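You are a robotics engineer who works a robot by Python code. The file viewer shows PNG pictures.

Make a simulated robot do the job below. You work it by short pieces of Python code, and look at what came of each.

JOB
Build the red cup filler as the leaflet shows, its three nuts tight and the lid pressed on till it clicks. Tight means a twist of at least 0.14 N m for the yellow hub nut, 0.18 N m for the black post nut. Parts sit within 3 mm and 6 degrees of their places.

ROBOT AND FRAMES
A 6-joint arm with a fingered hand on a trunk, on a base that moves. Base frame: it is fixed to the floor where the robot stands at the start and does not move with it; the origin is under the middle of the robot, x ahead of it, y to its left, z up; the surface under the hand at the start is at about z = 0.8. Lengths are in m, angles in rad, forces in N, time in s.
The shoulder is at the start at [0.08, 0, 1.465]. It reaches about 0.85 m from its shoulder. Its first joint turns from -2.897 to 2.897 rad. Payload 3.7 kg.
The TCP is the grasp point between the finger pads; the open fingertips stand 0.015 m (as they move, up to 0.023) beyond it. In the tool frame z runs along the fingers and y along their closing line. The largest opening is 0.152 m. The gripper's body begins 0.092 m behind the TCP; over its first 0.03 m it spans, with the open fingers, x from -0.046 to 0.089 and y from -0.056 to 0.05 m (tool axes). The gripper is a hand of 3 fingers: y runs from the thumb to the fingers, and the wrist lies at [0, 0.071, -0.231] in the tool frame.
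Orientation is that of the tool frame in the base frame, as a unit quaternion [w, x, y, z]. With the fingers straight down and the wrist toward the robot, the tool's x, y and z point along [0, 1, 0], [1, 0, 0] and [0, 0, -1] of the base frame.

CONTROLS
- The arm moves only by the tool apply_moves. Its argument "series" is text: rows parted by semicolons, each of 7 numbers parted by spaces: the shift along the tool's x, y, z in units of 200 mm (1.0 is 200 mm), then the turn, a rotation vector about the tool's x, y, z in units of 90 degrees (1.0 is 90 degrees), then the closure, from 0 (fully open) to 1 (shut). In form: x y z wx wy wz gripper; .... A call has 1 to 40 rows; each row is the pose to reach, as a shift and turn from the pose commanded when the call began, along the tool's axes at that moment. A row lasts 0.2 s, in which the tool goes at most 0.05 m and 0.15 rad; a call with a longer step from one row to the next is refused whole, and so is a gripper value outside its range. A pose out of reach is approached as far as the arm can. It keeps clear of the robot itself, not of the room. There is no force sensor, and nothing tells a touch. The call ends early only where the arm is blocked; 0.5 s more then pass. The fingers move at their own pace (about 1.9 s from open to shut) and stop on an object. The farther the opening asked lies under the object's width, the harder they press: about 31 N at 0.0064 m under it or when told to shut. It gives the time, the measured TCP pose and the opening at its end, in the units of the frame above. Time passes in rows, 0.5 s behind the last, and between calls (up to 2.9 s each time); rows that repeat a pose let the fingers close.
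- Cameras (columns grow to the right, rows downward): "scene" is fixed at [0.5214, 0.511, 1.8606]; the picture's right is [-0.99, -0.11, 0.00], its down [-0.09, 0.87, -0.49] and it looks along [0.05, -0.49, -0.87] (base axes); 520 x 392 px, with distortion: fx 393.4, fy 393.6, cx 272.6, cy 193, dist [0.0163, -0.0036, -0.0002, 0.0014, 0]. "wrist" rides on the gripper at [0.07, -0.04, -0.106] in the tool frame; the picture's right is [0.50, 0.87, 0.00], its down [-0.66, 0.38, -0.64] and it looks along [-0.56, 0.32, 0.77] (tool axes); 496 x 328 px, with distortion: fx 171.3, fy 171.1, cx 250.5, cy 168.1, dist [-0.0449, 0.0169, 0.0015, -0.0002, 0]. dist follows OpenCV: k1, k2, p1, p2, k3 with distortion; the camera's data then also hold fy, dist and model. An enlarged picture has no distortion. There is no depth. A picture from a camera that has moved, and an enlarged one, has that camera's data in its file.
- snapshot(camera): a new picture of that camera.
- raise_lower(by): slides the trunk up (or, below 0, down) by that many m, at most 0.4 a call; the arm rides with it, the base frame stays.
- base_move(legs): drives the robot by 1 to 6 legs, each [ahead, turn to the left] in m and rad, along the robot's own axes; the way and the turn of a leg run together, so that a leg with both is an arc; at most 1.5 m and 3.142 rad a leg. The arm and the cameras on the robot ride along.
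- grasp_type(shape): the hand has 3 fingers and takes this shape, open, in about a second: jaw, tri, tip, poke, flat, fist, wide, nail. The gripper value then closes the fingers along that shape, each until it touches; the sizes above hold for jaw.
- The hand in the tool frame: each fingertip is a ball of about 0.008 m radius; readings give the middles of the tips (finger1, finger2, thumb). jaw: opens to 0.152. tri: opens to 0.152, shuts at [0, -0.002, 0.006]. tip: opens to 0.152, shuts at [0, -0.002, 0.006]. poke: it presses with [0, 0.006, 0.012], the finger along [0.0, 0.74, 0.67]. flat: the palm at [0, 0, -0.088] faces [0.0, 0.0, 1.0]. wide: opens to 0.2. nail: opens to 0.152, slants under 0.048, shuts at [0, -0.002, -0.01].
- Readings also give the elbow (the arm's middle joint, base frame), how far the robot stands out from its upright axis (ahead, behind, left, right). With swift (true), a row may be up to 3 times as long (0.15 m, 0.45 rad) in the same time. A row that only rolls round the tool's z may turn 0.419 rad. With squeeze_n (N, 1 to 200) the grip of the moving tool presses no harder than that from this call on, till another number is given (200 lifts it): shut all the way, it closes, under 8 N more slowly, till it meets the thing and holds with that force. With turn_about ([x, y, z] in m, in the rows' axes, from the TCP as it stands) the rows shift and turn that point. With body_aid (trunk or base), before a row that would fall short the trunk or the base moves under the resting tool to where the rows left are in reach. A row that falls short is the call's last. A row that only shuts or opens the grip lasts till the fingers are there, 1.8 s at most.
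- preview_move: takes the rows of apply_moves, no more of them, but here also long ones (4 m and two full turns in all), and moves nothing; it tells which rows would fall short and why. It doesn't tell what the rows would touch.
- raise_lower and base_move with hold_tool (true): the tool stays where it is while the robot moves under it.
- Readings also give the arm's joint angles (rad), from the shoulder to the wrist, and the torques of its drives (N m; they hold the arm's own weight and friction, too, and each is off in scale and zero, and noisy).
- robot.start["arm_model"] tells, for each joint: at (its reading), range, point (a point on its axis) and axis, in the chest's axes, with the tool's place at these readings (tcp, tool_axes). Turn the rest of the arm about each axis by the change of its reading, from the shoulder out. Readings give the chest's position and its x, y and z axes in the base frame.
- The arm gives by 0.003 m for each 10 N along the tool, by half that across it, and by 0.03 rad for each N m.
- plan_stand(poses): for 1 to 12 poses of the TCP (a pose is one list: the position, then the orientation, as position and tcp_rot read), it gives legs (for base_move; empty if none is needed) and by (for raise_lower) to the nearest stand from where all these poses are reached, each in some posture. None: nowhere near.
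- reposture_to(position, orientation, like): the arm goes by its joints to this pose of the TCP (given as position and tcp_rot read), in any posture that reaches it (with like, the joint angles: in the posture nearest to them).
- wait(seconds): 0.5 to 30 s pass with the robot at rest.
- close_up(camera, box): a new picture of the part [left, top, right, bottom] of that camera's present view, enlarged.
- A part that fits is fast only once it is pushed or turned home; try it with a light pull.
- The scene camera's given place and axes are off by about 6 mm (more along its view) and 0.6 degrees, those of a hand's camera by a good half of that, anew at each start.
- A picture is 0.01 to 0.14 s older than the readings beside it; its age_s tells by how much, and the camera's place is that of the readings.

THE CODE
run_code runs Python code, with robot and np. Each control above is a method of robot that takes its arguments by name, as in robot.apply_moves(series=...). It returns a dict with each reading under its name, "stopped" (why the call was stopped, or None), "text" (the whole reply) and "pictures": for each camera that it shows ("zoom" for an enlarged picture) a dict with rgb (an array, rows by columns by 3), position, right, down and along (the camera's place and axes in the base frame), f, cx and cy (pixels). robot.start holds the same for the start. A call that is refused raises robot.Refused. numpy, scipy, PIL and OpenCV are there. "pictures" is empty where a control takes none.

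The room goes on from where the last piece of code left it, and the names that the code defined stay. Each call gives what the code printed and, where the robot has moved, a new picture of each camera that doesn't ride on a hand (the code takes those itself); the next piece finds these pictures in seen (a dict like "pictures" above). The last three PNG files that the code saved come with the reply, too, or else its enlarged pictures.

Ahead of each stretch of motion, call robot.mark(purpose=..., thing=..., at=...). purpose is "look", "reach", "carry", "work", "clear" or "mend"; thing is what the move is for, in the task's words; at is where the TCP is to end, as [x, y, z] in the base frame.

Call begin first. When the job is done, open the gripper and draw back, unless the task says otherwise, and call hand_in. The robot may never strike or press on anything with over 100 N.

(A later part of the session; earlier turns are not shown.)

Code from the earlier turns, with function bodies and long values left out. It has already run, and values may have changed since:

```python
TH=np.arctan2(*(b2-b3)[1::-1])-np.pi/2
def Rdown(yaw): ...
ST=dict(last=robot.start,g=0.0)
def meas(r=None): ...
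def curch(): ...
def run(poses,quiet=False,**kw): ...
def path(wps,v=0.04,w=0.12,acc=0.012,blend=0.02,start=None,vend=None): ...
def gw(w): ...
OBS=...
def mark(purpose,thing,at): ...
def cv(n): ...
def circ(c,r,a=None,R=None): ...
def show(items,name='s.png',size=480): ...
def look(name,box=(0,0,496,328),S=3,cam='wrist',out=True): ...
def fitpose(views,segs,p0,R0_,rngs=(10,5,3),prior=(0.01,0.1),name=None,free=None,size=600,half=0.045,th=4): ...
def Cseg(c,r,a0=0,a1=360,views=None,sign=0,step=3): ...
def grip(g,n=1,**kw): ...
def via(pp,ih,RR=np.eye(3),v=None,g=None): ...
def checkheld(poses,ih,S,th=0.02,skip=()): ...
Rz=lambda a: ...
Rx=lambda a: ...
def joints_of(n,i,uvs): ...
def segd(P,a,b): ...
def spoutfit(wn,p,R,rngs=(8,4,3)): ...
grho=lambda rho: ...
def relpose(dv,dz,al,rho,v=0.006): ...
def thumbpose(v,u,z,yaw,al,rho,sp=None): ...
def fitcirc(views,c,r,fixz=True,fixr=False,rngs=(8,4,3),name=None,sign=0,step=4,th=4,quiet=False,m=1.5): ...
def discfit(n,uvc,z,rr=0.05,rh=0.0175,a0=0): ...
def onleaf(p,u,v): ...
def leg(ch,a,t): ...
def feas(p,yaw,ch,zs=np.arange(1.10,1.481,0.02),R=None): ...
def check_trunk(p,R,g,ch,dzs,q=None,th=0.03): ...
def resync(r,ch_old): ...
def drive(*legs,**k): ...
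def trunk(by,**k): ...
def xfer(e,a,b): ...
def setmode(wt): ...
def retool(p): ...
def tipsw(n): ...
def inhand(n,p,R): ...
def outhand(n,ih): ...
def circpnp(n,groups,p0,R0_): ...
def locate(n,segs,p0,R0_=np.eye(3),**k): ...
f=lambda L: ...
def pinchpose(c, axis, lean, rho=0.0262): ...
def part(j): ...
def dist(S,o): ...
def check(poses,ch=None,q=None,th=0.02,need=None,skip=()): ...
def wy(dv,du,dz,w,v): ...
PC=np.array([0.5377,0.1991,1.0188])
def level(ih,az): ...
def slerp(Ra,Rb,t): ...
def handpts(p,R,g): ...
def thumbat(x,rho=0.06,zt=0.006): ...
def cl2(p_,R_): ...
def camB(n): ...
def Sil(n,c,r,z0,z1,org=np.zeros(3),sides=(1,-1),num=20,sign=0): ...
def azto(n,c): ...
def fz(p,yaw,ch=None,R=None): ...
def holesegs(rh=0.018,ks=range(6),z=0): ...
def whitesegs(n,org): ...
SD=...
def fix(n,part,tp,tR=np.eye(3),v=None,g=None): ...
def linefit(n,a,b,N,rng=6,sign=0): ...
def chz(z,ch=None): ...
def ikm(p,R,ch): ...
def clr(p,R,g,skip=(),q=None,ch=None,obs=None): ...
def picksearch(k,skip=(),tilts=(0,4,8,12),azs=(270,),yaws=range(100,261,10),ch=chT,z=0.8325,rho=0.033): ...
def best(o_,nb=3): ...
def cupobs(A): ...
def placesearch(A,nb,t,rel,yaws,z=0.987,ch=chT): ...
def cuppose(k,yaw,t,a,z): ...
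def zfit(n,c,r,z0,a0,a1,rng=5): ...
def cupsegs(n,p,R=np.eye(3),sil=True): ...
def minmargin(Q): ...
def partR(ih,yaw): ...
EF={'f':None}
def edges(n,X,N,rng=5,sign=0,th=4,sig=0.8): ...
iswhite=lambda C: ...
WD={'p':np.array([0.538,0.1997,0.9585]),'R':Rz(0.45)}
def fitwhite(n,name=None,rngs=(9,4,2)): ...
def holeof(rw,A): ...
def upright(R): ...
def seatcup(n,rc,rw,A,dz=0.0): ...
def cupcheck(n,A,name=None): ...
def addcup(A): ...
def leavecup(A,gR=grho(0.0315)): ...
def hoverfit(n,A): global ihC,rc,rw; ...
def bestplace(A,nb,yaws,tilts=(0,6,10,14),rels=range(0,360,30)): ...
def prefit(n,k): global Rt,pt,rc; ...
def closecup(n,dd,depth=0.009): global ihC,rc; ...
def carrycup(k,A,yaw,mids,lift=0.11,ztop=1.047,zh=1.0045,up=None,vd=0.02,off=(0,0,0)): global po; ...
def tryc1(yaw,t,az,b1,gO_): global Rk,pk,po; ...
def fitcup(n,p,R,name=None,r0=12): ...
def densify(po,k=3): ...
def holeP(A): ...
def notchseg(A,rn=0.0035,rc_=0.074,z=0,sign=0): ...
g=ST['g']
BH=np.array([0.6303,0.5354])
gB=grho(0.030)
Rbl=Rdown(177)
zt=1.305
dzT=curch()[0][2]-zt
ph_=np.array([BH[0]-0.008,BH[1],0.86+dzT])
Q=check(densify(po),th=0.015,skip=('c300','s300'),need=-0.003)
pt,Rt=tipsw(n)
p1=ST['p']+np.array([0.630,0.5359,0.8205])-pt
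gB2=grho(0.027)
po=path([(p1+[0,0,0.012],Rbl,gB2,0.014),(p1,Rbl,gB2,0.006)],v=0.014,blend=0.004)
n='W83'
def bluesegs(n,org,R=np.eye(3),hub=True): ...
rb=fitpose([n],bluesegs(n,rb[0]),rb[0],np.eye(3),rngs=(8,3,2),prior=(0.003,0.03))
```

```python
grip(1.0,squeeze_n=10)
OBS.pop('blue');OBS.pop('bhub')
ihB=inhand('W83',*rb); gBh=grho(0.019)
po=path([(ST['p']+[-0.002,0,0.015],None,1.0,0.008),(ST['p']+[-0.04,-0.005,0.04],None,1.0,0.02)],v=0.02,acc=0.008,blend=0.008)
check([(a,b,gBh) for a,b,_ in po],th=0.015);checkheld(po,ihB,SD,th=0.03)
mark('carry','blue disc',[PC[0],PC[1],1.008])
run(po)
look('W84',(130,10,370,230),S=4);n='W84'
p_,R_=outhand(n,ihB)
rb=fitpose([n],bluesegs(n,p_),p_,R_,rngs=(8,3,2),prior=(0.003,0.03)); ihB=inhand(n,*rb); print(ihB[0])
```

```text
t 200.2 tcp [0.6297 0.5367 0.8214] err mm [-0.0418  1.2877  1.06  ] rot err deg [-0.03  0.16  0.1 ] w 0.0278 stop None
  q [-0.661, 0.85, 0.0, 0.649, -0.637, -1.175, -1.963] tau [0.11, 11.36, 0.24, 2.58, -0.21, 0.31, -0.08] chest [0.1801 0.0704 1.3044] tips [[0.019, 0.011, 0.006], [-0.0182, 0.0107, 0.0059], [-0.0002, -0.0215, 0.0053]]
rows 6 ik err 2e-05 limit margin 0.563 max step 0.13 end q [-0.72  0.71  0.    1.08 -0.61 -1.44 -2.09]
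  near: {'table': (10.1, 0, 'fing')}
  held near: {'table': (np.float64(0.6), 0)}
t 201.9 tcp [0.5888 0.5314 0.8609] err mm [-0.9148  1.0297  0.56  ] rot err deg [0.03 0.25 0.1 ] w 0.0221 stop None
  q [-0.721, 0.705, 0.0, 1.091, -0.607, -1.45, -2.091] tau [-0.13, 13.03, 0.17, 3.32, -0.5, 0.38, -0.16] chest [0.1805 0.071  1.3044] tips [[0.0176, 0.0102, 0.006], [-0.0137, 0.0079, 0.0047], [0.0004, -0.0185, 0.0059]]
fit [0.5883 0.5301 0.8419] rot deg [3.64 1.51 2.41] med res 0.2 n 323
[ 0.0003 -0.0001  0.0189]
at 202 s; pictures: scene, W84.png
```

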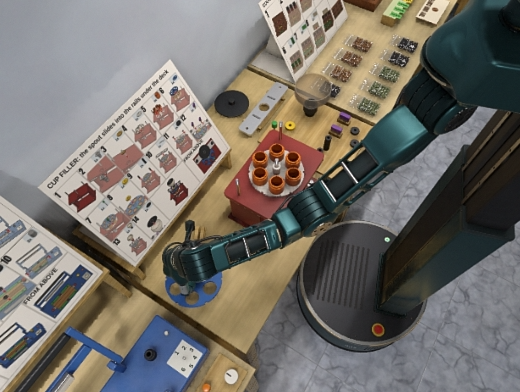

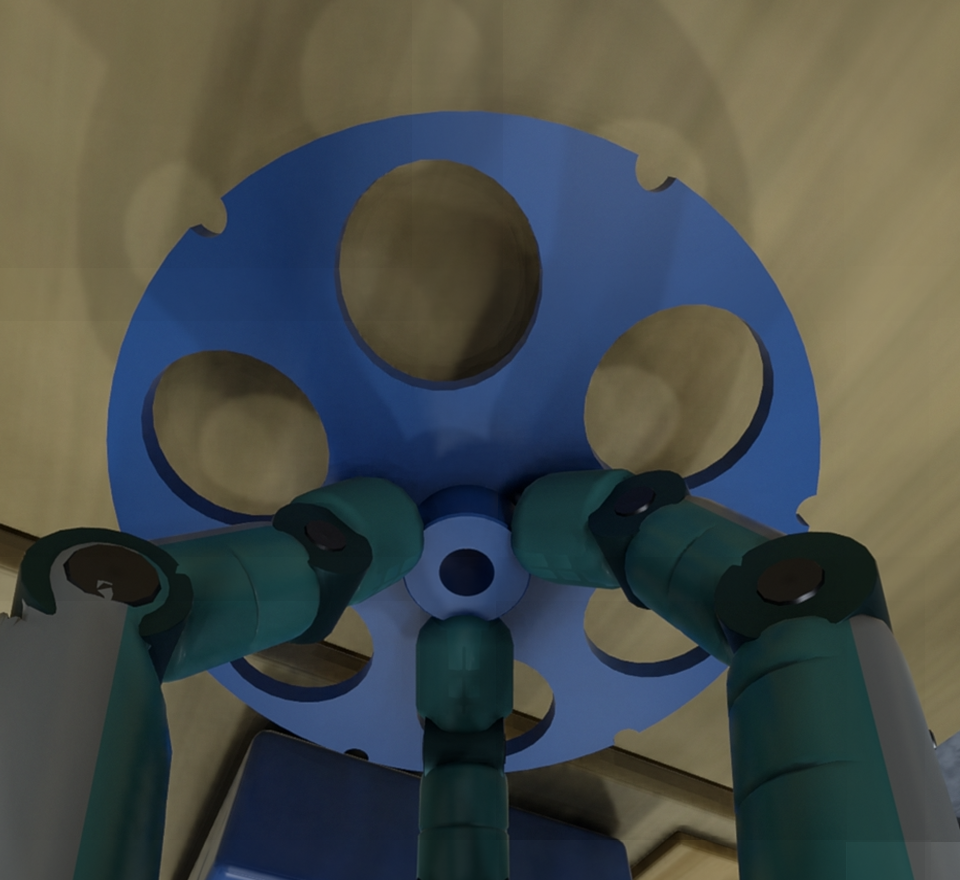

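```python
tg=fix('W84',rb,[rb[0][0],rb[0][1],0.8062],upright(rb[1]))
tg=(tg[0],slerp(ST['R'],tg[1],0.3),1.0)
mark('mend','blue disc',tg[0])
po=path([(tg[0]+[0,0,0.008],tg[1],1.0,0.012),(tg[0],tg[1],1.0,0.005)],v=0.012,acc=0.006,blend=0)
run(po+[(tg[0],tg[1],grho(0.026))])
look('W85',(130,10,370,230),S=4);n='W85'
rb=fitpose([n],bluesegs(n,rb[0]),np.array([rb[0][0],rb[0][1],0.8058]),upright(rb[1]),rngs=(10,4,2),prior=(0.003,0.03)); pt,Rt=tipsw(n);print(pt,inhand(n,*rb)[0])
```

```text
t 204.2 tcp [0.5905 0.5332 0.8253] err mm [1.318  1.6263 0.731 ] rot err deg [-0.   0.1  0.1] w 0.0343 stop None
  q [-0.73, 0.723, 0.0, 0.922, -0.641, -1.339, -2.002] tau [-0.09, 12.16, -0.19, 2.75, -0.55, 0.23, -0.17] chest [0.1803 0.0708 1.3044] tips [[0.0231, 0.0131, 0.0062], [-0.0227, 0.0124, 0.0059], [-0.0009, -0.026, 0.006]]
fit [0.5902 0.5311 0.8061] rot deg [0.14 0.11 2.38] med res 0.19 n 306
[0.5899 0.532  0.8247] [ 0.0006 -0.0002  0.0186]
at 204 s; pictures: scene, W85.png
```

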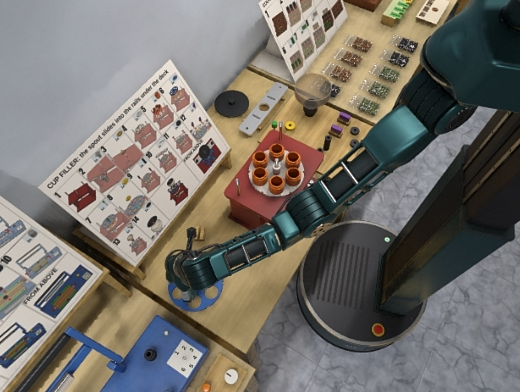

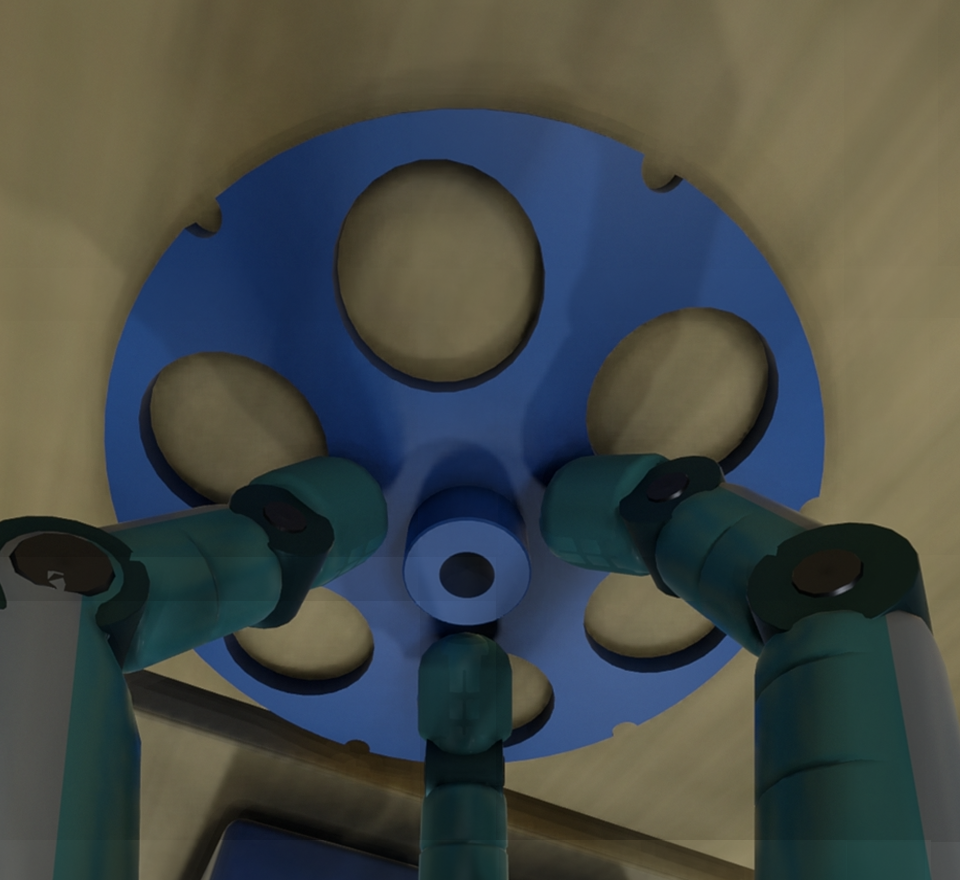

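```python
p1=ST['p']+[0.0002,-0.0006,-0.0044]
run([(p1,Rbl,ST['g']),(p1,Rbl,1.0),(p1,Rbl,1.0),(p1,Rbl,1.0)],squeeze_n=10)
```

```text
t 205.6 tcp [0.5897 0.5307 0.821 ] err mm [ 0.2827 -0.2541  0.831 ] rot err deg [-0.32 -0.06  0.01] w 0.0212 stop None
  q [-0.723, 0.71, 0.0, 0.932, -0.627, -1.326, -2.0] tau [-0.86, 11.22, 0.6, 2.06, -0.2, 0.05, -0.05] chest [0.1802 0.0704 1.3044] tips [[0.0171, 0.0099, 0.0059], [-0.0159, 0.009, 0.0044], [0.0006, -0.0173, 0.0064]]
at 206 s; pictures: scene
```

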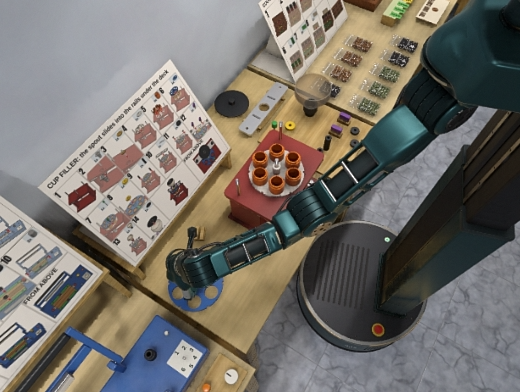

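```python
look('W86',(130,10,370,230),S=4);n='W86'
rb=fitpose([n],bluesegs(n,rb[0]),rb[0],rb[1],rngs=(10,4,2),prior=(0.003,0.03)); ihB=inhand(n,*rb); print(ihB[0])
```

```text
fit [0.5895 0.532  0.8057] rot deg [ 0.04 -0.04  2.2 ] med res 0.17 n 313
[-0.0005  0.0005  0.015 ]
at 206 s; pictures: W86.png
```

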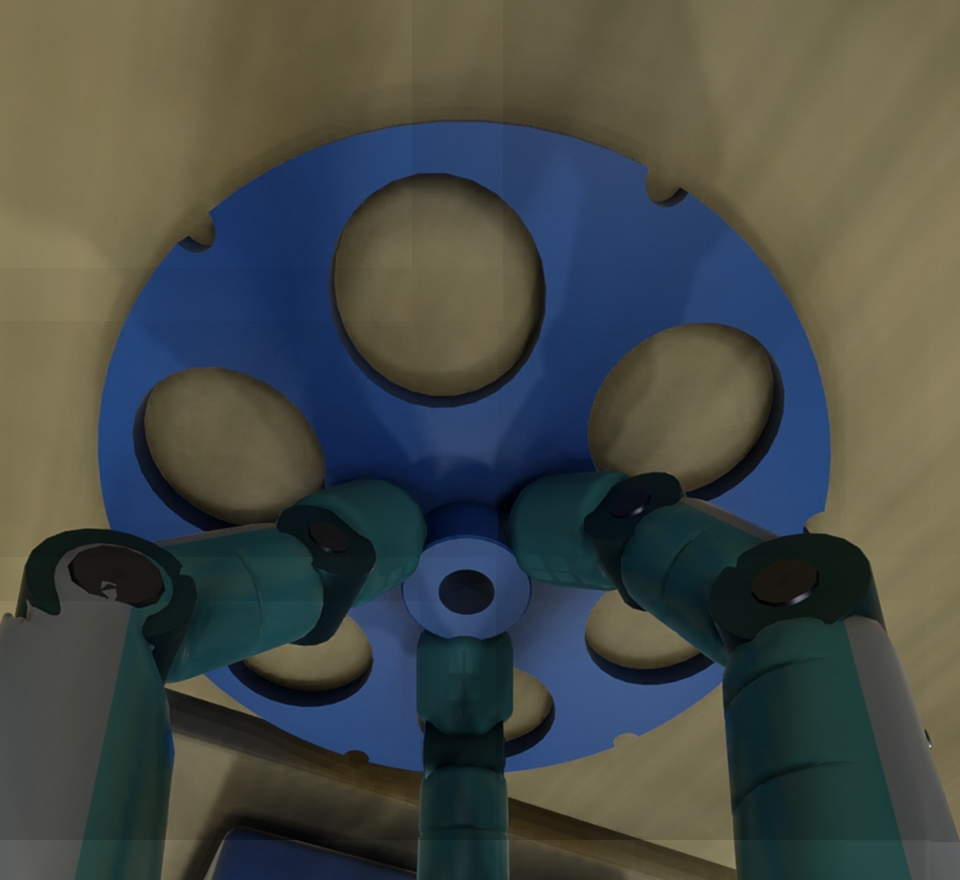

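```python
mark('carry','blue disc',[PC[0],PC[1],1.008])
check_trunk(ST['p'],ST['R'],gBh,curch(),np.linspace(0,0.173,8),th=0.02)
trunk(1.478-curch()[0][2])
look('W87',(130,10,370,230),S=4,out=False);n='W87'
p_,R_=outhand(n,ihB)
rb=fitpose([n],bluesegs(n,p_,R_),p_,R_,rngs=(10,4,2),prior=(0.003,0.03),name='fp.png',half=0.085); ihB=inhand(n,*rb); print(ihB[0])
```

```text
trunk: {'table': (np.float64(0.004), np.float64(0.0), 'fing')}
t 208.4 tcp [0.5907 0.5323 0.9932] err mm [1.3146 1.3256 1.531 ] rot err deg [-0.19  0.13  0.01] w 0.0208 stop None
  q [-0.723, 0.71, 0.0, 0.934, -0.625, -1.328, -2.002] tau [0.14, 12.52, 0.11, 3.4, -0.54, 0.18, -0.13] chest [0.1807 0.071  1.4759] tips [[0.0171, 0.0099, 0.0059], [-0.0159, 0.009, 0.0044], [-0.0001, -0.0168, 0.0062]]
fit [0.5891 0.5321 0.978 ] rot deg [0.77 0.85 1.89] med res 0.2 n 307
[-0.0006  0.0008  0.0149]
at 208 s; pictures: scene, fp.png
```

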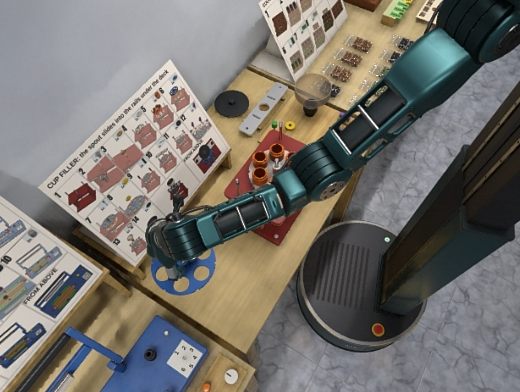

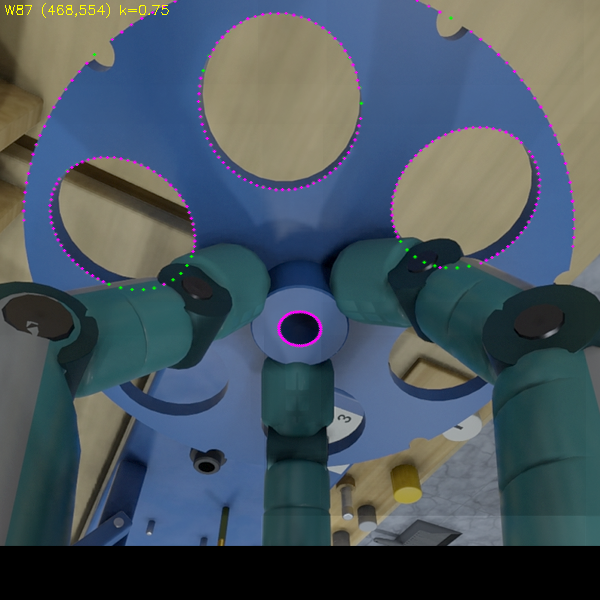

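```python
hv=via([0.538,0.1997,1.031],ihB,Rz(0.9))
po=path([(np.array([0.575,0.45,1.058]),hv[1],1.0,0.035),(np.array([0.545,0.25,1.06]),hv[1],1.0,0.04),(hv[0]+[0,0,0.008],hv[1],1.0,0.02),(hv[0],hv[1],1.0,0.01)],v=0.04,acc=0.008,blend=0.015)
Q=check([(a,b,gBh) for a,b,_ in densify(po)],th=0.02,need=0.003); checkheld(densify(po),ihB,SD,th=0.03);print(minmargin(Q))
run(po)
look('W88',(110,10,390,240),S=4);n='W88'
p_,R_=outhand(n,ihB)
rb=fitpose([n],bluesegs(n,p_,R_),p_,R_,rngs=(10,4,2),prior=(0.003,0.03)); ihB=inhand(n,*rb); print(ihB[0],tipsw(n)[0])
```

```text
rows 45 ik err 1e-05 limit margin 0.22 max step 0.06 end q [-0.18 -0.06  0.    2.33 -0.37 -1.65 -2.73]
  near: {'postL': (19.4, 25, 'fing'), 'postC': (15.8, 44, 'fing')}
  held near: {'postL': (np.float64(8.6), 31), 'postC': (np.float64(15.9), 30), 's240': (np.float64(27.5), 44), 's120': (np.float64(27.5), 44), 's0': (np.float64(27.5), 44), 's60': (np.float64(27.5), 44), 's180': (np.float64(27.5), 44), 's300': (np.float64(27.5), 44)}
0.2200990310299713
t 211.8 tcp [0.5391 0.1994 1.048 ] err mm [0.5228 0.1233 2.0417] rot err deg [-0.15  0.41  0.27] w 0.0203 stop None
  q [-0.18, -0.051, 0.0, 2.335, -0.363, -1.66, -2.744] tau [-0.76, 4.11, 0.68, 3.01, -0.4, 0.45, -0.08] chest [0.1807 0.0709 1.4758] tips [[0.0171, 0.0099, 0.0059], [-0.0164, 0.0082, 0.0064], [-0.0001, -0.0168, 0.0062]]
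fit [0.5391 0.1997 1.0323] rot deg [-0.24 -0.26  0.93] med res 0.19 n 302
[-0.0007  0.0007  0.0153] [0.5397 0.1992 1.0476]
at 212 s; pictures: scene, W88.png
```

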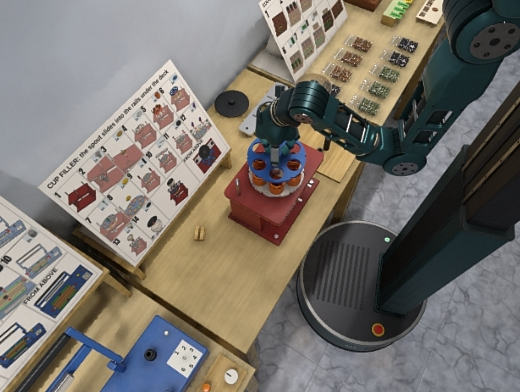

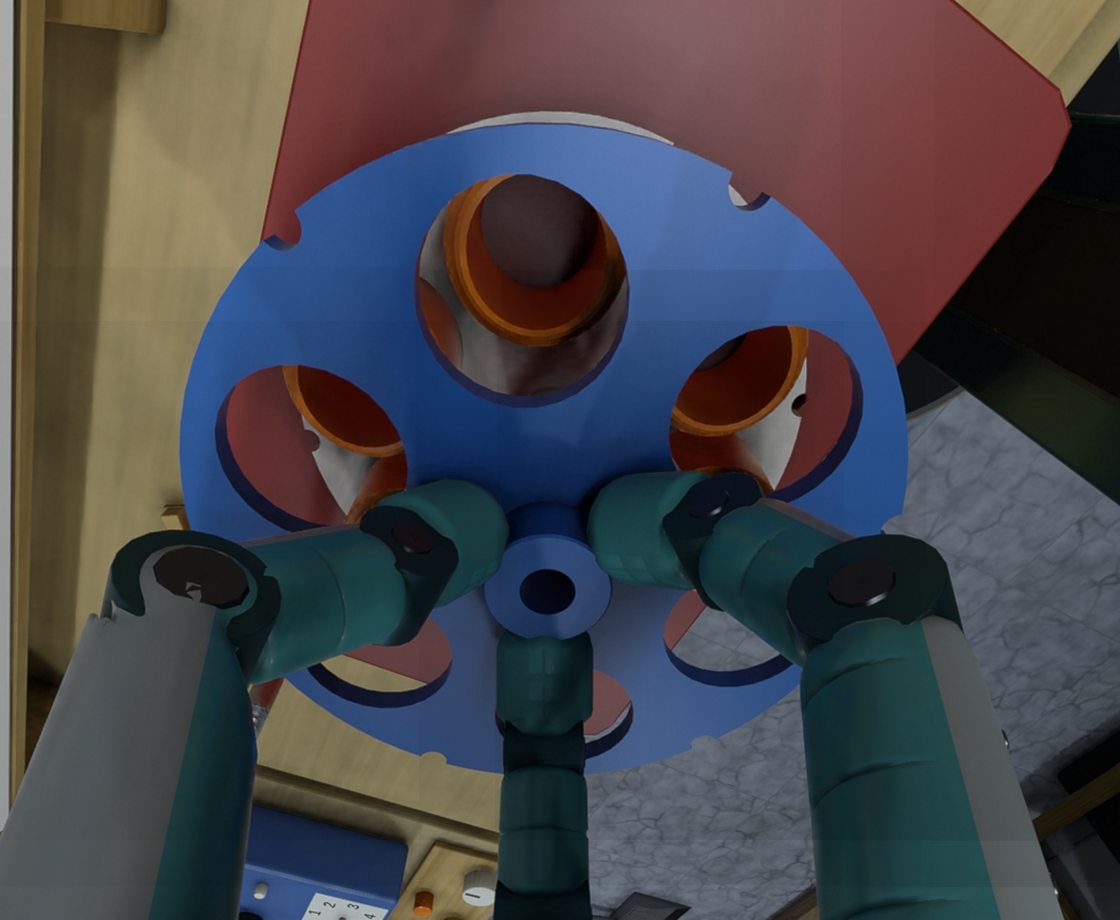

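```python
n='W88'
def cuptop(A,a0=0,a1=360): return Cseg([0.05*np.cos(np.radians(A)),0.05*np.sin(np.radians(A)),0.035],0.015,a0,a1,sign=1,step=3)
sg=[cuptop(300,20,220),cuptop(0,-10,130),cuptop(240,90,240),Cseg([0,0,0],0.074,275,312,step=1.5,sign=-1),Cseg([0,0,0],0.074,190,205,step=1.5,sign=-1),Cseg([0,0,0],0.074,215,228,step=1.5,sign=-1),Cseg([0,0,0],0.074,16,26,step=1.5,sign=-1),Cseg([0,0,0],0.074,34,48,step=1.5,sign=-1),notchseg(30,sign=1),notchseg(210,sign=1)]
rw=fitpose([n],sg,WD['p'],WD['R'],rngs=(8,4,2),prior=(0.002,0.002,0.002,0.003,0.003,0.03),name='fp.png',half=0.095,size=1000)
print(linefit(n,[0.6275,0.125,0.95],[0.6275,0.185,0.95],[1,0,0],rng=8),linefit(n,[0.452,0.095,0.95],[0.452,0.16,0.95],[-1,0,0],rng=8),linefit(n,[0.47,0.074,0.95],[0.50,0.074,0.95],[0,-1,0],rng=8))
n='W50';print(linefit(n,[0.6275,0.15,0.95],[0.6275,0.185,0.95],[1,0,0],rng=8),linefit(n,[0.452,0.095,0.95],[0.452,0.135,0.95],[-1,0,0],rng=8))
```

```text
fit [0.5378 0.1995 0.959 ] rot deg [0.97 0.29 0.54] med res 0.29 n 195
(array([0.6277, 0.1637]), 89.89, 43) (array([0.4524, 0.1168]), 89.82, 37) (array([0.4811, 0.0751]), -0.09, 44)
(array([0.6274, 0.1675]), 89.92, 60) (array([0.4529, 0.1146]), 89.83, 58)
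at 212 s; pictures: fp.png
```

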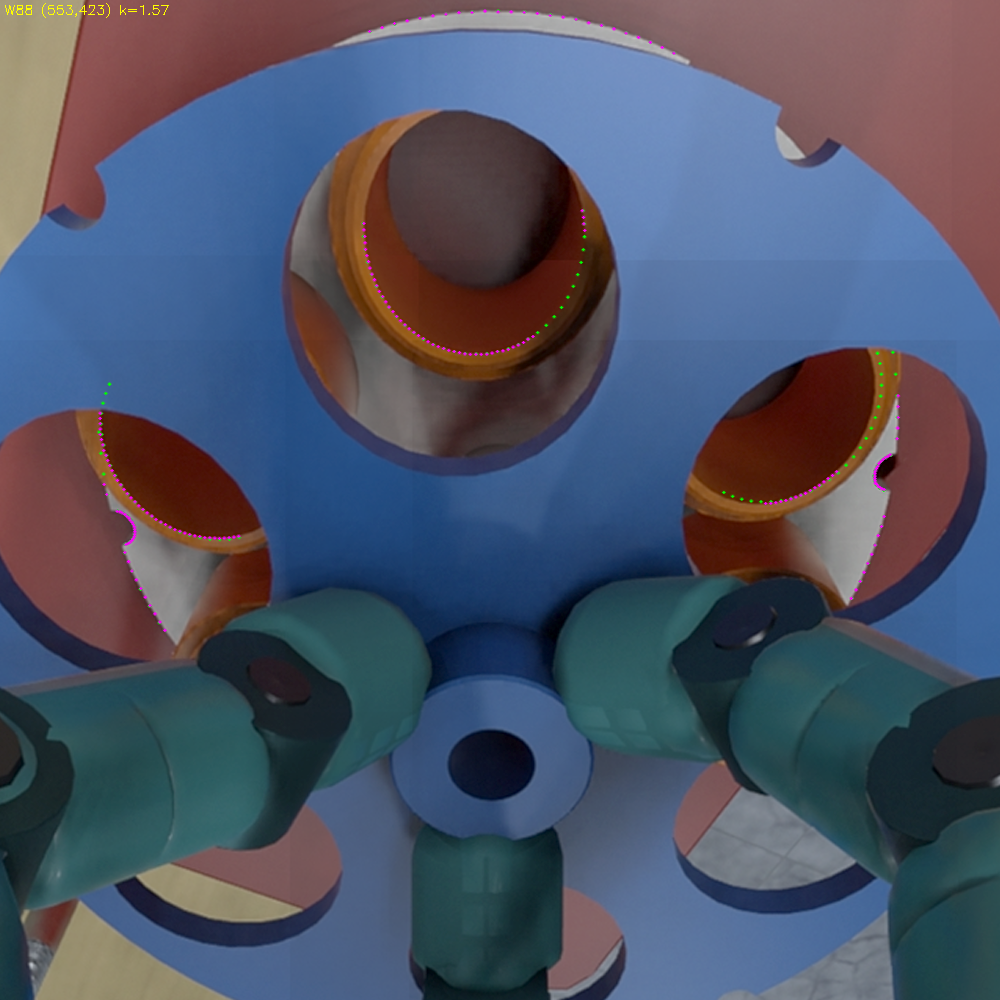

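```python
po=path([fix('W88',rb,[0.538,0.1996,1.026],Rz(0.55),v=0.004),fix('W88',rb,[0.538,0.1996,1.018],Rz(0.55),v=0.003),fix('W88',rb,[0.538,0.1996,1.0035],Rz(0.55),v=0.006)],v=0.005,blend=0)
run(po)
look('W89',(110,10,390,240),S=4);n='W89'
p_,R_=outhand(n,ihB)
rb=fitpose([n],bluesegs(n,p_,R_,hub=False),p_,R_,rngs=(10,4,2),prior=(0.003,0.03)); ihB=inhand(n,*rb); print(ihB[0],tipsw(n)[0])
```

```text
t 213.7 tcp [0.538 0.199 1.02 ] err mm [ 0.448  -0.1038  2.8946] rot err deg [-0.35 -0.02  0.08] w 0.0203 stop None
  q [-0.185, -0.098, 0.0, 2.26, -0.37, -1.55, -2.69] tau [0.29, 3.46, -0.09, 2.56, -0.25, 0.7, -0.12] chest [0.1806 0.0707 1.4758] tips [[0.0163, 0.0092, 0.0059], [-0.0164, 0.0082, 0.0064], [-0.0001, -0.0168, 0.0062]]
fit [0.5384 0.199  1.004 ] rot deg [-0.74 -0.18  0.32] med res 0.22 n 245
[-0.0008  0.0007  0.0153] [0.5389 0.1985 1.0193]
at 214 s; pictures: scene, W89.png
```

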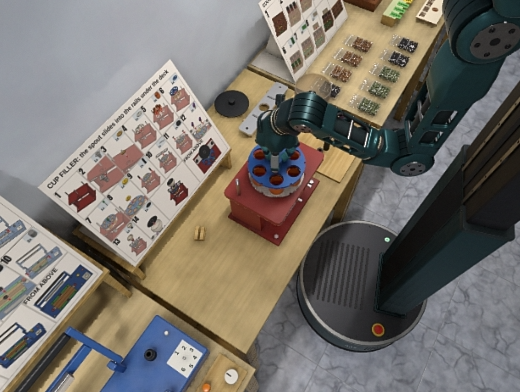

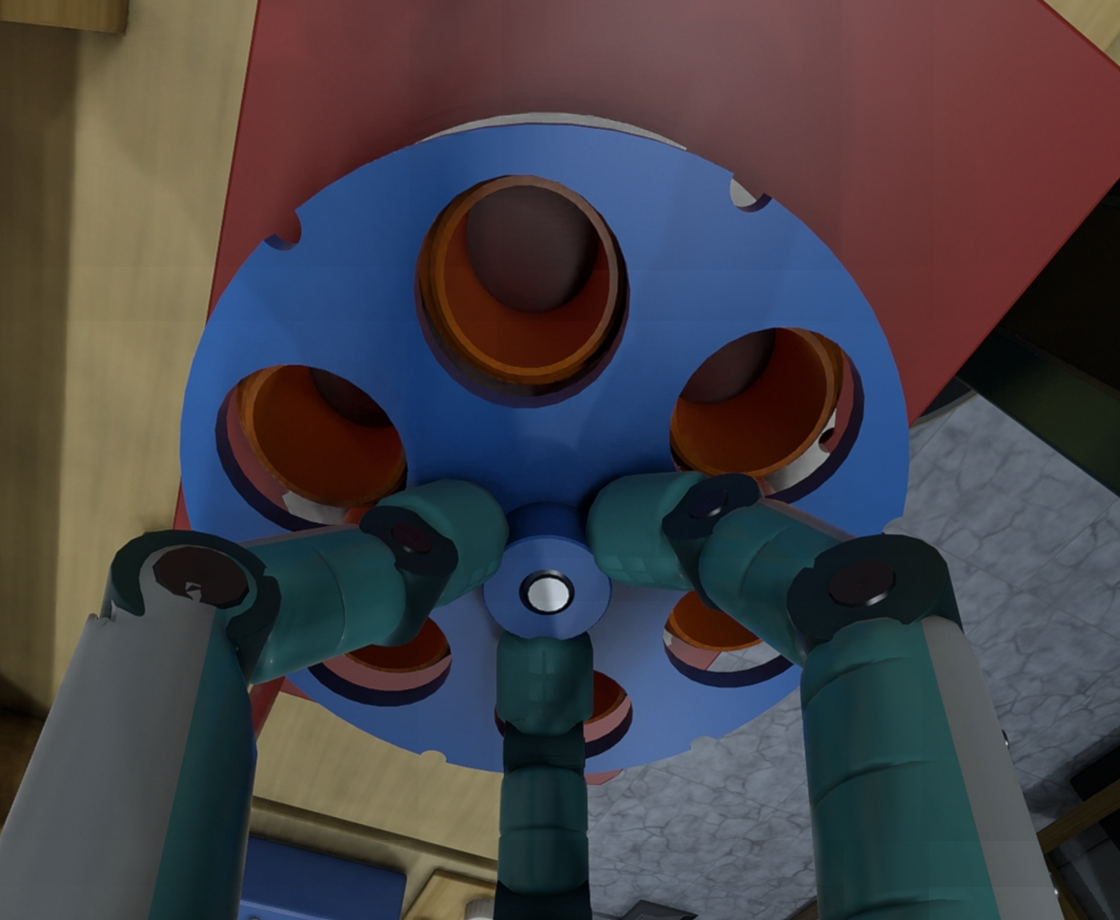

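```python
n='W89'
for A,a0,a1 in [(300,0,360),(0,-30,150),(240,90,270)]:
    c_,_=fitcirc([(n,a0,a1)],np.r_[holeP(A),0.9935],0.015,fixr=True,sign=1,rngs=(6,3),quiet=True)
    d=(c_-holeof(rb,A))[:2]*1000;a=np.radians(A);print(A,'radial',round(d@[np.cos(a),np.sin(a)],2),'tangential',round(d@[-np.sin(a),np.cos(a)],2))
print(fitcirc([n],[0.538,0.1995,1.0188],0.004,rngs=(5,2),step=10,sign=-1))
rw=fitpose([n],[Cseg([0,0,0],0.074,275,312,step=1.5,sign=-1),notchseg(210,sign=1),notchseg(30,sign=1)],rw[0],Rz(0.55),rngs=(6,3),prior=(0.001,0.001,0.001,0.001,0.001,0.03))
```

```text
300 radial 0.56 tangential -0.5
0 radial -0.6 tangential 1.01
240 radial -0.15 tangential 0.8
circ [0.5381 0.199  1.0188] dia 8.06 res 0.11 n 36
(array([0.5381, 0.199 , 1.0188]), np.float64(0.004032280035229422))
fit [0.5381 0.1987 0.9588] rot deg [-0.    0.    0.76] med res 0.14 n 49
at 214 s; pictures: none, as the robot has not moved
```

```python
po=path([fix('W89',rb,[0.5382,0.199,1.0],Rz(0.7),v=0.003),fix('W89',rb,[0.5382,0.199,0.9928],Rz(0.7),v=0.003)],v=0.003,blend=0)
run(po)
def carcheck(n,out=True):
    global rb,rw,ihB
    look(n,(110,10,390,240),S=4,out=out)
    p_,R_=outhand(n,ihB)
    EF['f']=None
    d=R_.T@(camB(n)-p_);az=np.degrees(np.arctan2(d[1],d[0]))
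    sgb=[Cseg([0,0,0],0.074,az-75,az-28,step=1.5),Cseg([0,0,0],0.074,az+28,az+75,step=1.5),Cseg([0,0,0],0.074,az-18,az+18,step=1.5),notchseg(270),notchseg(330),Cseg([0,0,0.014],0.0125,az+100,az+260,step=5)]+[Cseg([0.05*np.cos(np.radians(A)),0.05*np.sin(np.radians(A)),0],0.018,step=4,sign=0) for A in (240,300,0)]
    rb=fitpose([n],sgb,p_,R_,rngs=(6,3,2),prior=(0.003,0.03),name='fp.png',half=0.085,size=900); ihB=inhand(n,*rb); print(ihB[0])
    print(linefit(n,[0.6275,0.125,0.95],[0.6275,0.20,0.95],[1,0,0],rng=8),linefit(n,[0.452,0.11,0.95],[0.452,0.17,0.95],[-1,0,0],rng=8))
carcheck('W90')
```

```text
t 215.0 tcp [0.5384 0.1991 1.0086] err mm [0.977  0.1771 2.7119] rot err deg [-0.04 -0.1   0.37] w 0.0203 stop None
  q [-0.168, -0.119, 0.0, 2.236, -0.34, -1.496, -2.684] tau [0.0, 3.29, 0.01, 3.02, -0.36, 0.56, -0.11] chest [0.1806 0.0707 1.4758] tips [[0.0151, 0.0089, 0.0053], [-0.0154, 0.0088, 0.0044], [0.0002, -0.0161, 0.0051]]
fit [0.5377 0.1994 0.9932] rot deg [-0.23 -0.29  0.47] med res 0.22 n 374
[-0.0008  0.0008  0.0151]
(array([0.628 , 0.1735]), 90.01, 43) (array([0.4528, 0.1312]), 89.71, 37)
at 215 s; pictures: scene, W90.png, fp.png
```

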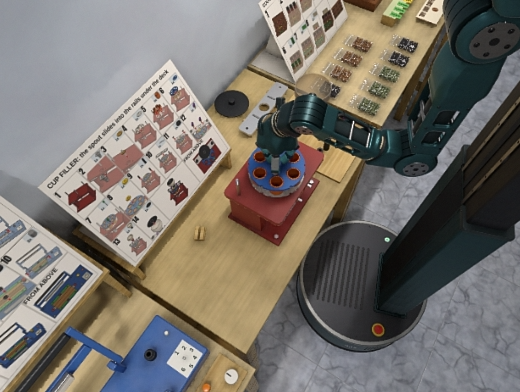

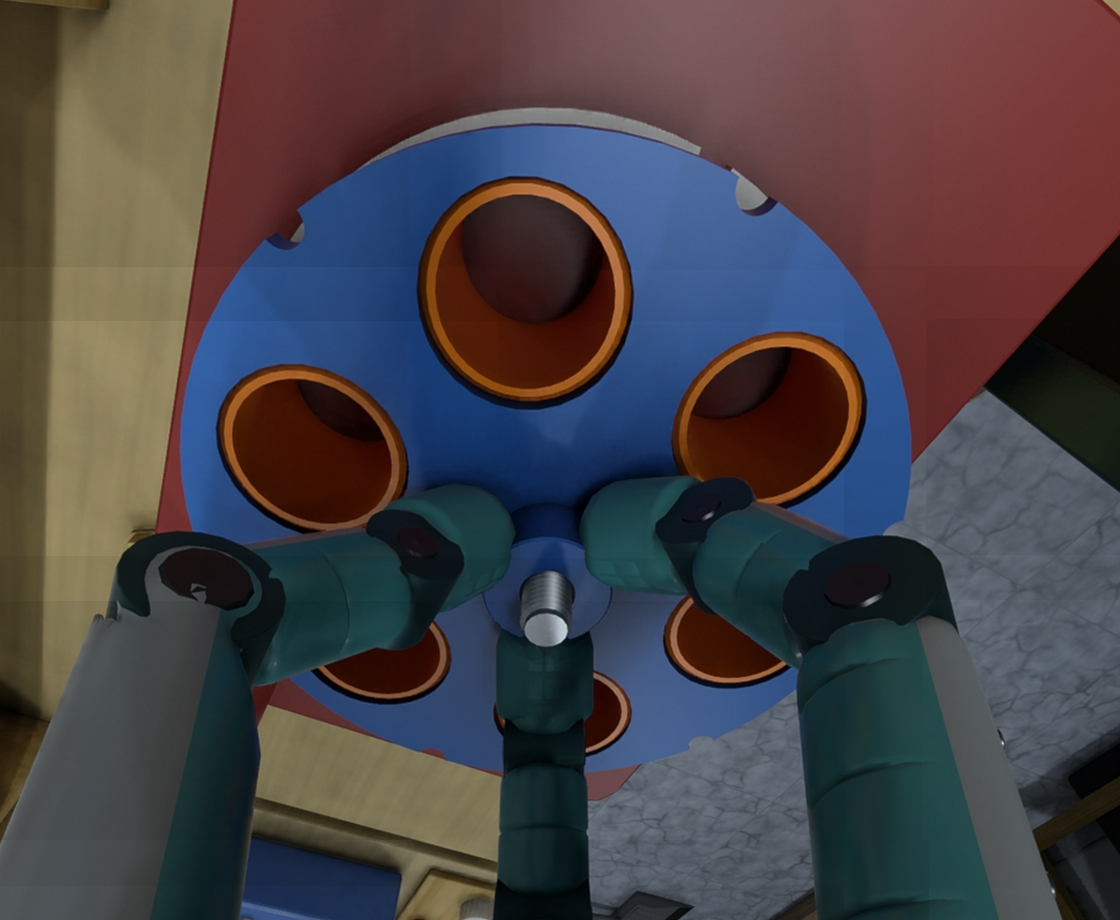

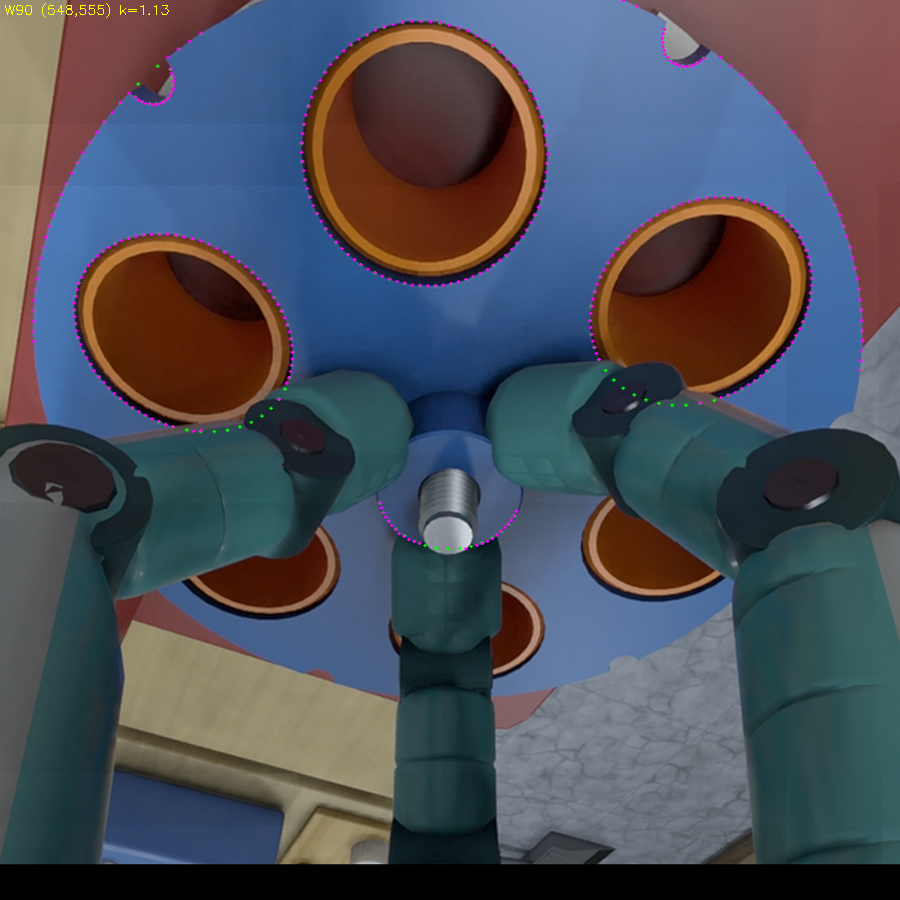

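```python
look('W90b',(265,35,315,75),S=6,out=False)
c_=cv('W90b')
wc=np.array([0.5378,0.1992,0.9585])
def wcorner(d): a=np.radians(272.71+d);return wc+0.074*np.array([np.cos(a),np.sin(a),0])
show([('W90b',wcorner(0.5),0.009,[np.array([wcorner(d) for d in (-1,0,1,2)]),circ(wc,0.074,np.radians(np.arange(276,290,1)))])],'s.png',size=800)
```

```text
at 215 s; pictures: s.png
```

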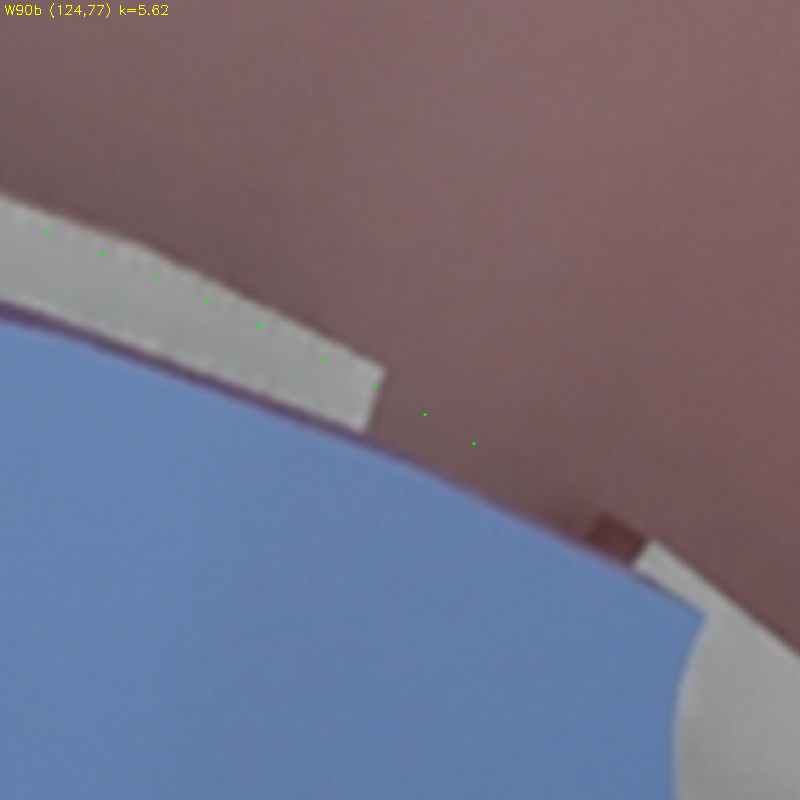

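```python
mark('work','blue disc',ST['p'])
def spin(deg,c_=None,n_=1,dz=0):
    c_=ST['p'] if c_ is None else np.array(c_);out=[]
    for i in range(1,n_+1):
        Rz_=Rz(deg*i/n_);out.append((c_+Rz_@(ST['p']-c_)+[0,0,dz*i/n_],Rz_@ST['R'],ST['g']))
    return out
run(spin(-1.7,n_=2))
carcheck('W91',out=False)
look('W91b',(265,35,315,75),S=6,out=False)
wc=np.array([rb[0][0],rb[0][1],0.9585])
show([('W91b',wcorner(0),0.009,[np.array([wcorner(d) for d in (-1,0,1,2)]),circ(wc,0.074,np.radians(np.arange(276,290,1)))])],'s.png',size=800)
```

```text
t 215.7 tcp [0.5379 0.1996 1.0095] err mm [0.5435 0.6375 3.6119] rot err deg [-0.04 -0.1   0.22] w 0.0188 stop None
  q [-0.173, -0.117, 0.0, 2.238, -0.36, -1.508, -2.656] tau [-0.92, 2.7, 0.21, 2.96, -0.28, 0.35, -0.06] chest [0.1809 0.0705 1.4758] tips [[0.0139, 0.008, 0.0053], [-0.014, 0.0079, 0.0051], [0.0002, -0.0121, 0.0049]]
fit [0.5378 0.1992 0.9953] rot deg [ 2.05 -0.1  -1.4 ] med res 0.45 n 114
[-0.0009  0.0005  0.014 ]
(array([0.6274, 0.172 ]), 89.9, 45) (array([0.4522, 0.1333]), 89.58, 43)
at 216 s; pictures: scene, fp.png, s.png
```

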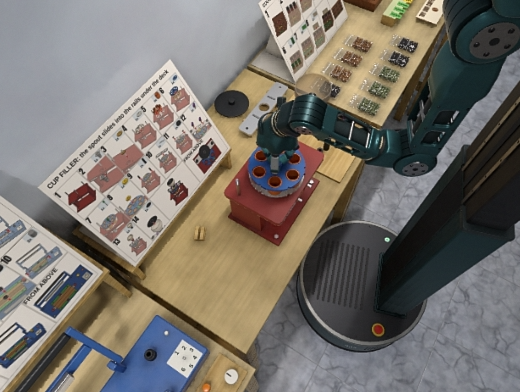

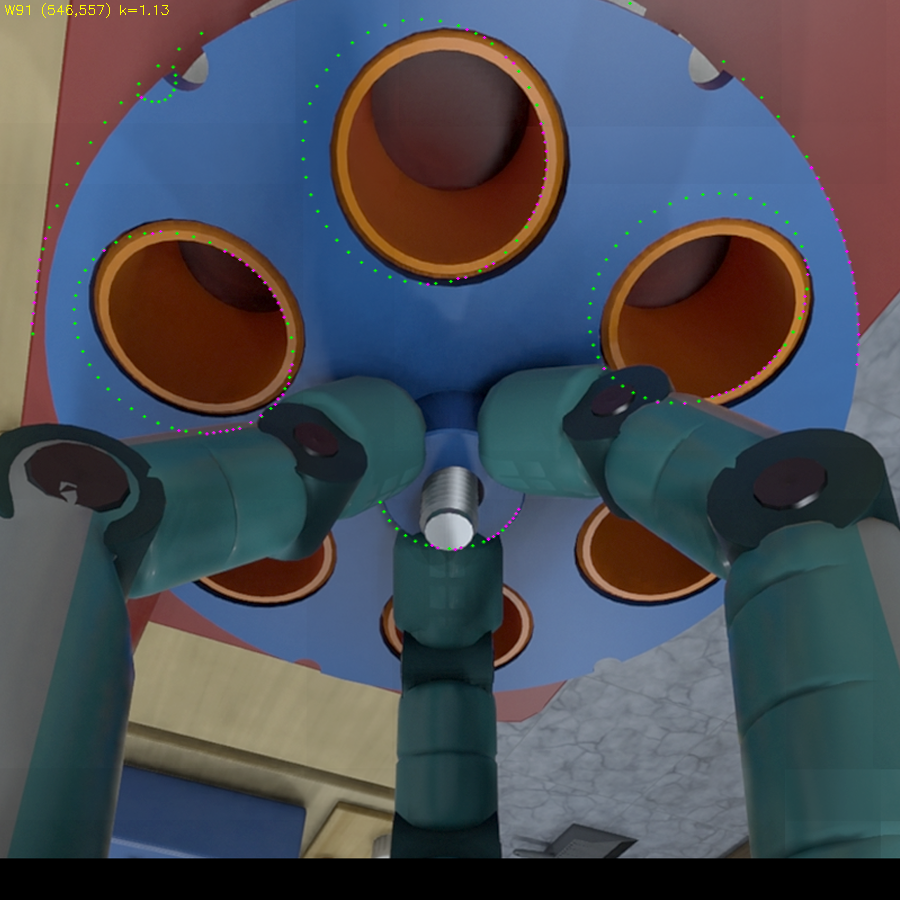

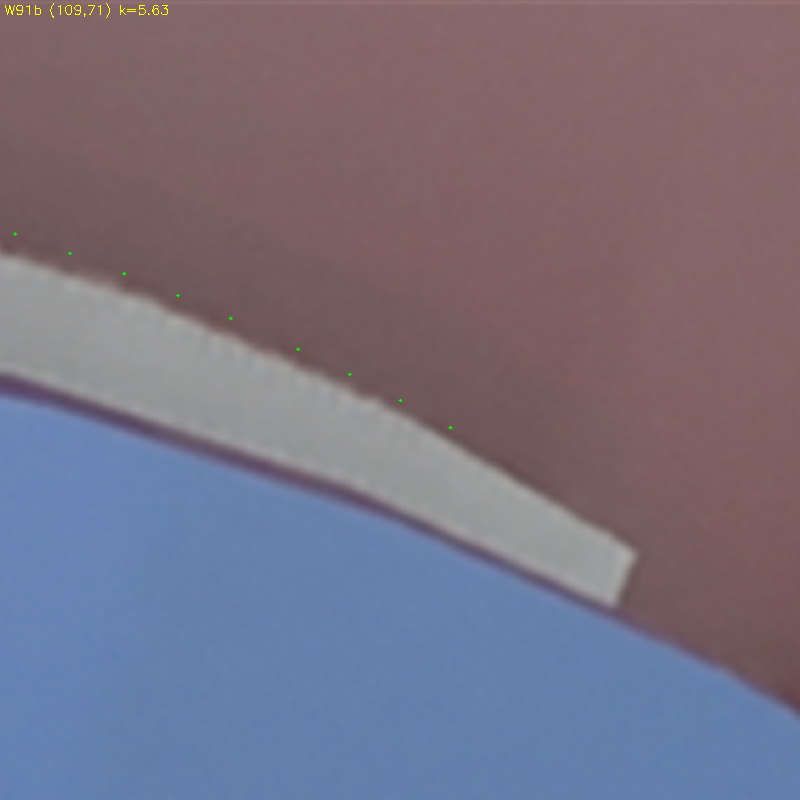

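```python
look('W92',(205,120,295,190),S=6)
look('S92',(245,140,315,210),S=6,cam='scene')
look('W92c',(110,10,390,240),S=4,out=False)
def fitblue(n,p_,R_,name=None,scan=range(-12,13,2)):
    import io,contextlib
    d=R_.T@(camB(n)-p_);az=np.degrees(np.arctan2(d[1],d[0]))
    As=[A for A in range(0,360,60) if abs((A-az+180)%360-180)<85]
    cups=[Cseg([0.05*np.cos(np.radians(A)),0.05*np.sin(np.radians(A)),0],0.015,step=5,sign=1) for A in As]
    sc=[]
    for dlt in scan:
        Rr=Rz(dlt)@R_;sc.append(sum(len(edges(n,p_+s[0]@Rr.T,s[1]@Rr.T,rng=5,sign=1,th=8)) for s in cups))
    R_=Rz(list(scan)[int(np.argmax(sc))])@R_
    with contextlib.redirect_stdout(io.StringIO()):
        p_,R_=fitpose([n],cups,p_,R_,rngs=(8,4),prior=(0.001,0.001,0.001,0.002,0.002,0.05))
    sgb=[Cseg([0,0,0],0.074,az-75,az-28,step=1.5),Cseg([0,0,0],0.074,az+28,az+75,step=1.5)]+[notchseg(A) for A in range(30,360,60) if abs((A-az+180)%360-180)<65]+[Cseg([0.05*np.cos(np.radians(A)),0.05*np.sin(np.radians(A)),0],0.018,step=4,sign=1) for A in As]
    return fitpose([n],sgb,p_,R_,rngs=(4,3,2),prior=(0.003,0.03),name=name,half=0.085,size=900)
rb=fitblue('W92c',np.array([0.5378,0.1993,0.9932]),np.eye(3),'fp.png')
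print(inhand('W92c',*rb)[0],tipsw('W92c')[0])
```

```text
fit [0.5367 0.2    0.993 ] rot deg [-0.08 -0.25 -4.88] med res 0.19 n 347
[-0.0015  0.0017  0.0163] [0.5382 0.1983 1.0093]
at 216 s; pictures: W92.png, S92.png, fp.png
```

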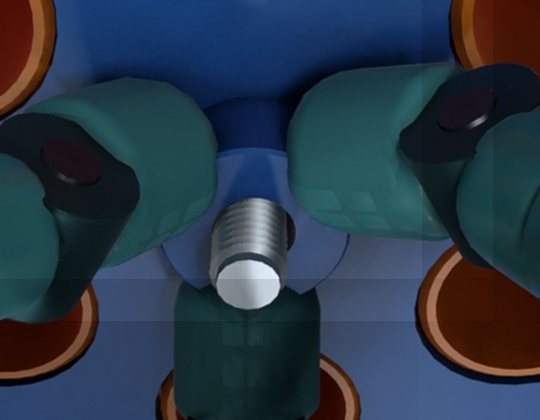

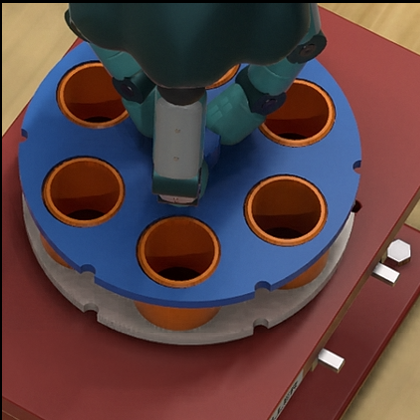

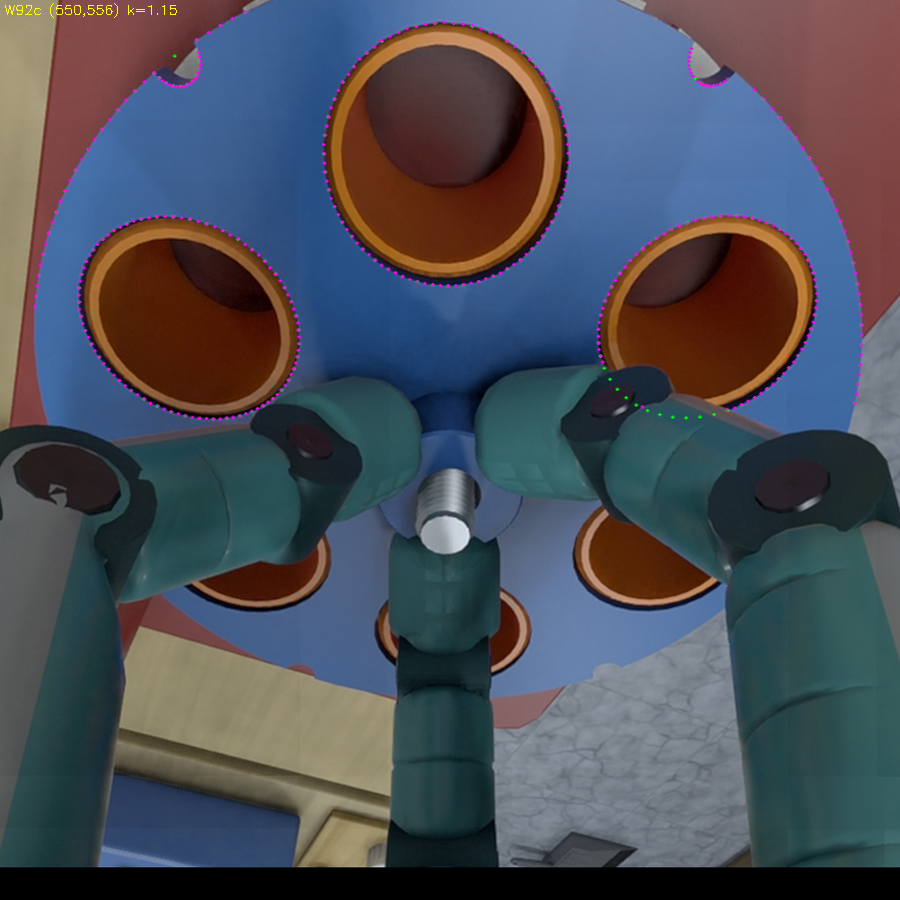

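```python
mark('mend','blue disc',ST['p'])
run(spin(4.6,n_=3),squeeze_n=5)
look('W93',(110,10,390,240),S=4,out=False)
rb=fitblue('W93',np.array([0.5375,0.1995,0.9932]),np.eye(3),'fp.png')
print(inhand('W93',*rb)[0],tipsw('W93')[0])
```

```text
t 216.8 tcp [0.5401 0.2    1.0107] err mm [2.75   1.108  4.8119] rot err deg [-0.2  -0.13  0.04] w 0.0176 stop None
  q [-0.155, -0.119, 0.0, 2.246, -0.307, -1.489, -2.737] tau [0.15, 1.61, 0.13, 2.86, -0.15, -0.05, -0.18] chest [0.1806 0.0706 1.4758] tips [[0.0143, 0.0077, 0.0052], [-0.014, 0.0079, 0.0051], [0.0001, -0.0145, 0.0046]]
fit [0.5377 0.2005 0.9927] rot deg [-0.24 -0.09 -2.27] med res 0.2 n 345
[-0.0012  0.0018  0.0177] [0.5394 0.1993 1.0103]
at 217 s; pictures: scene, fp.png
```

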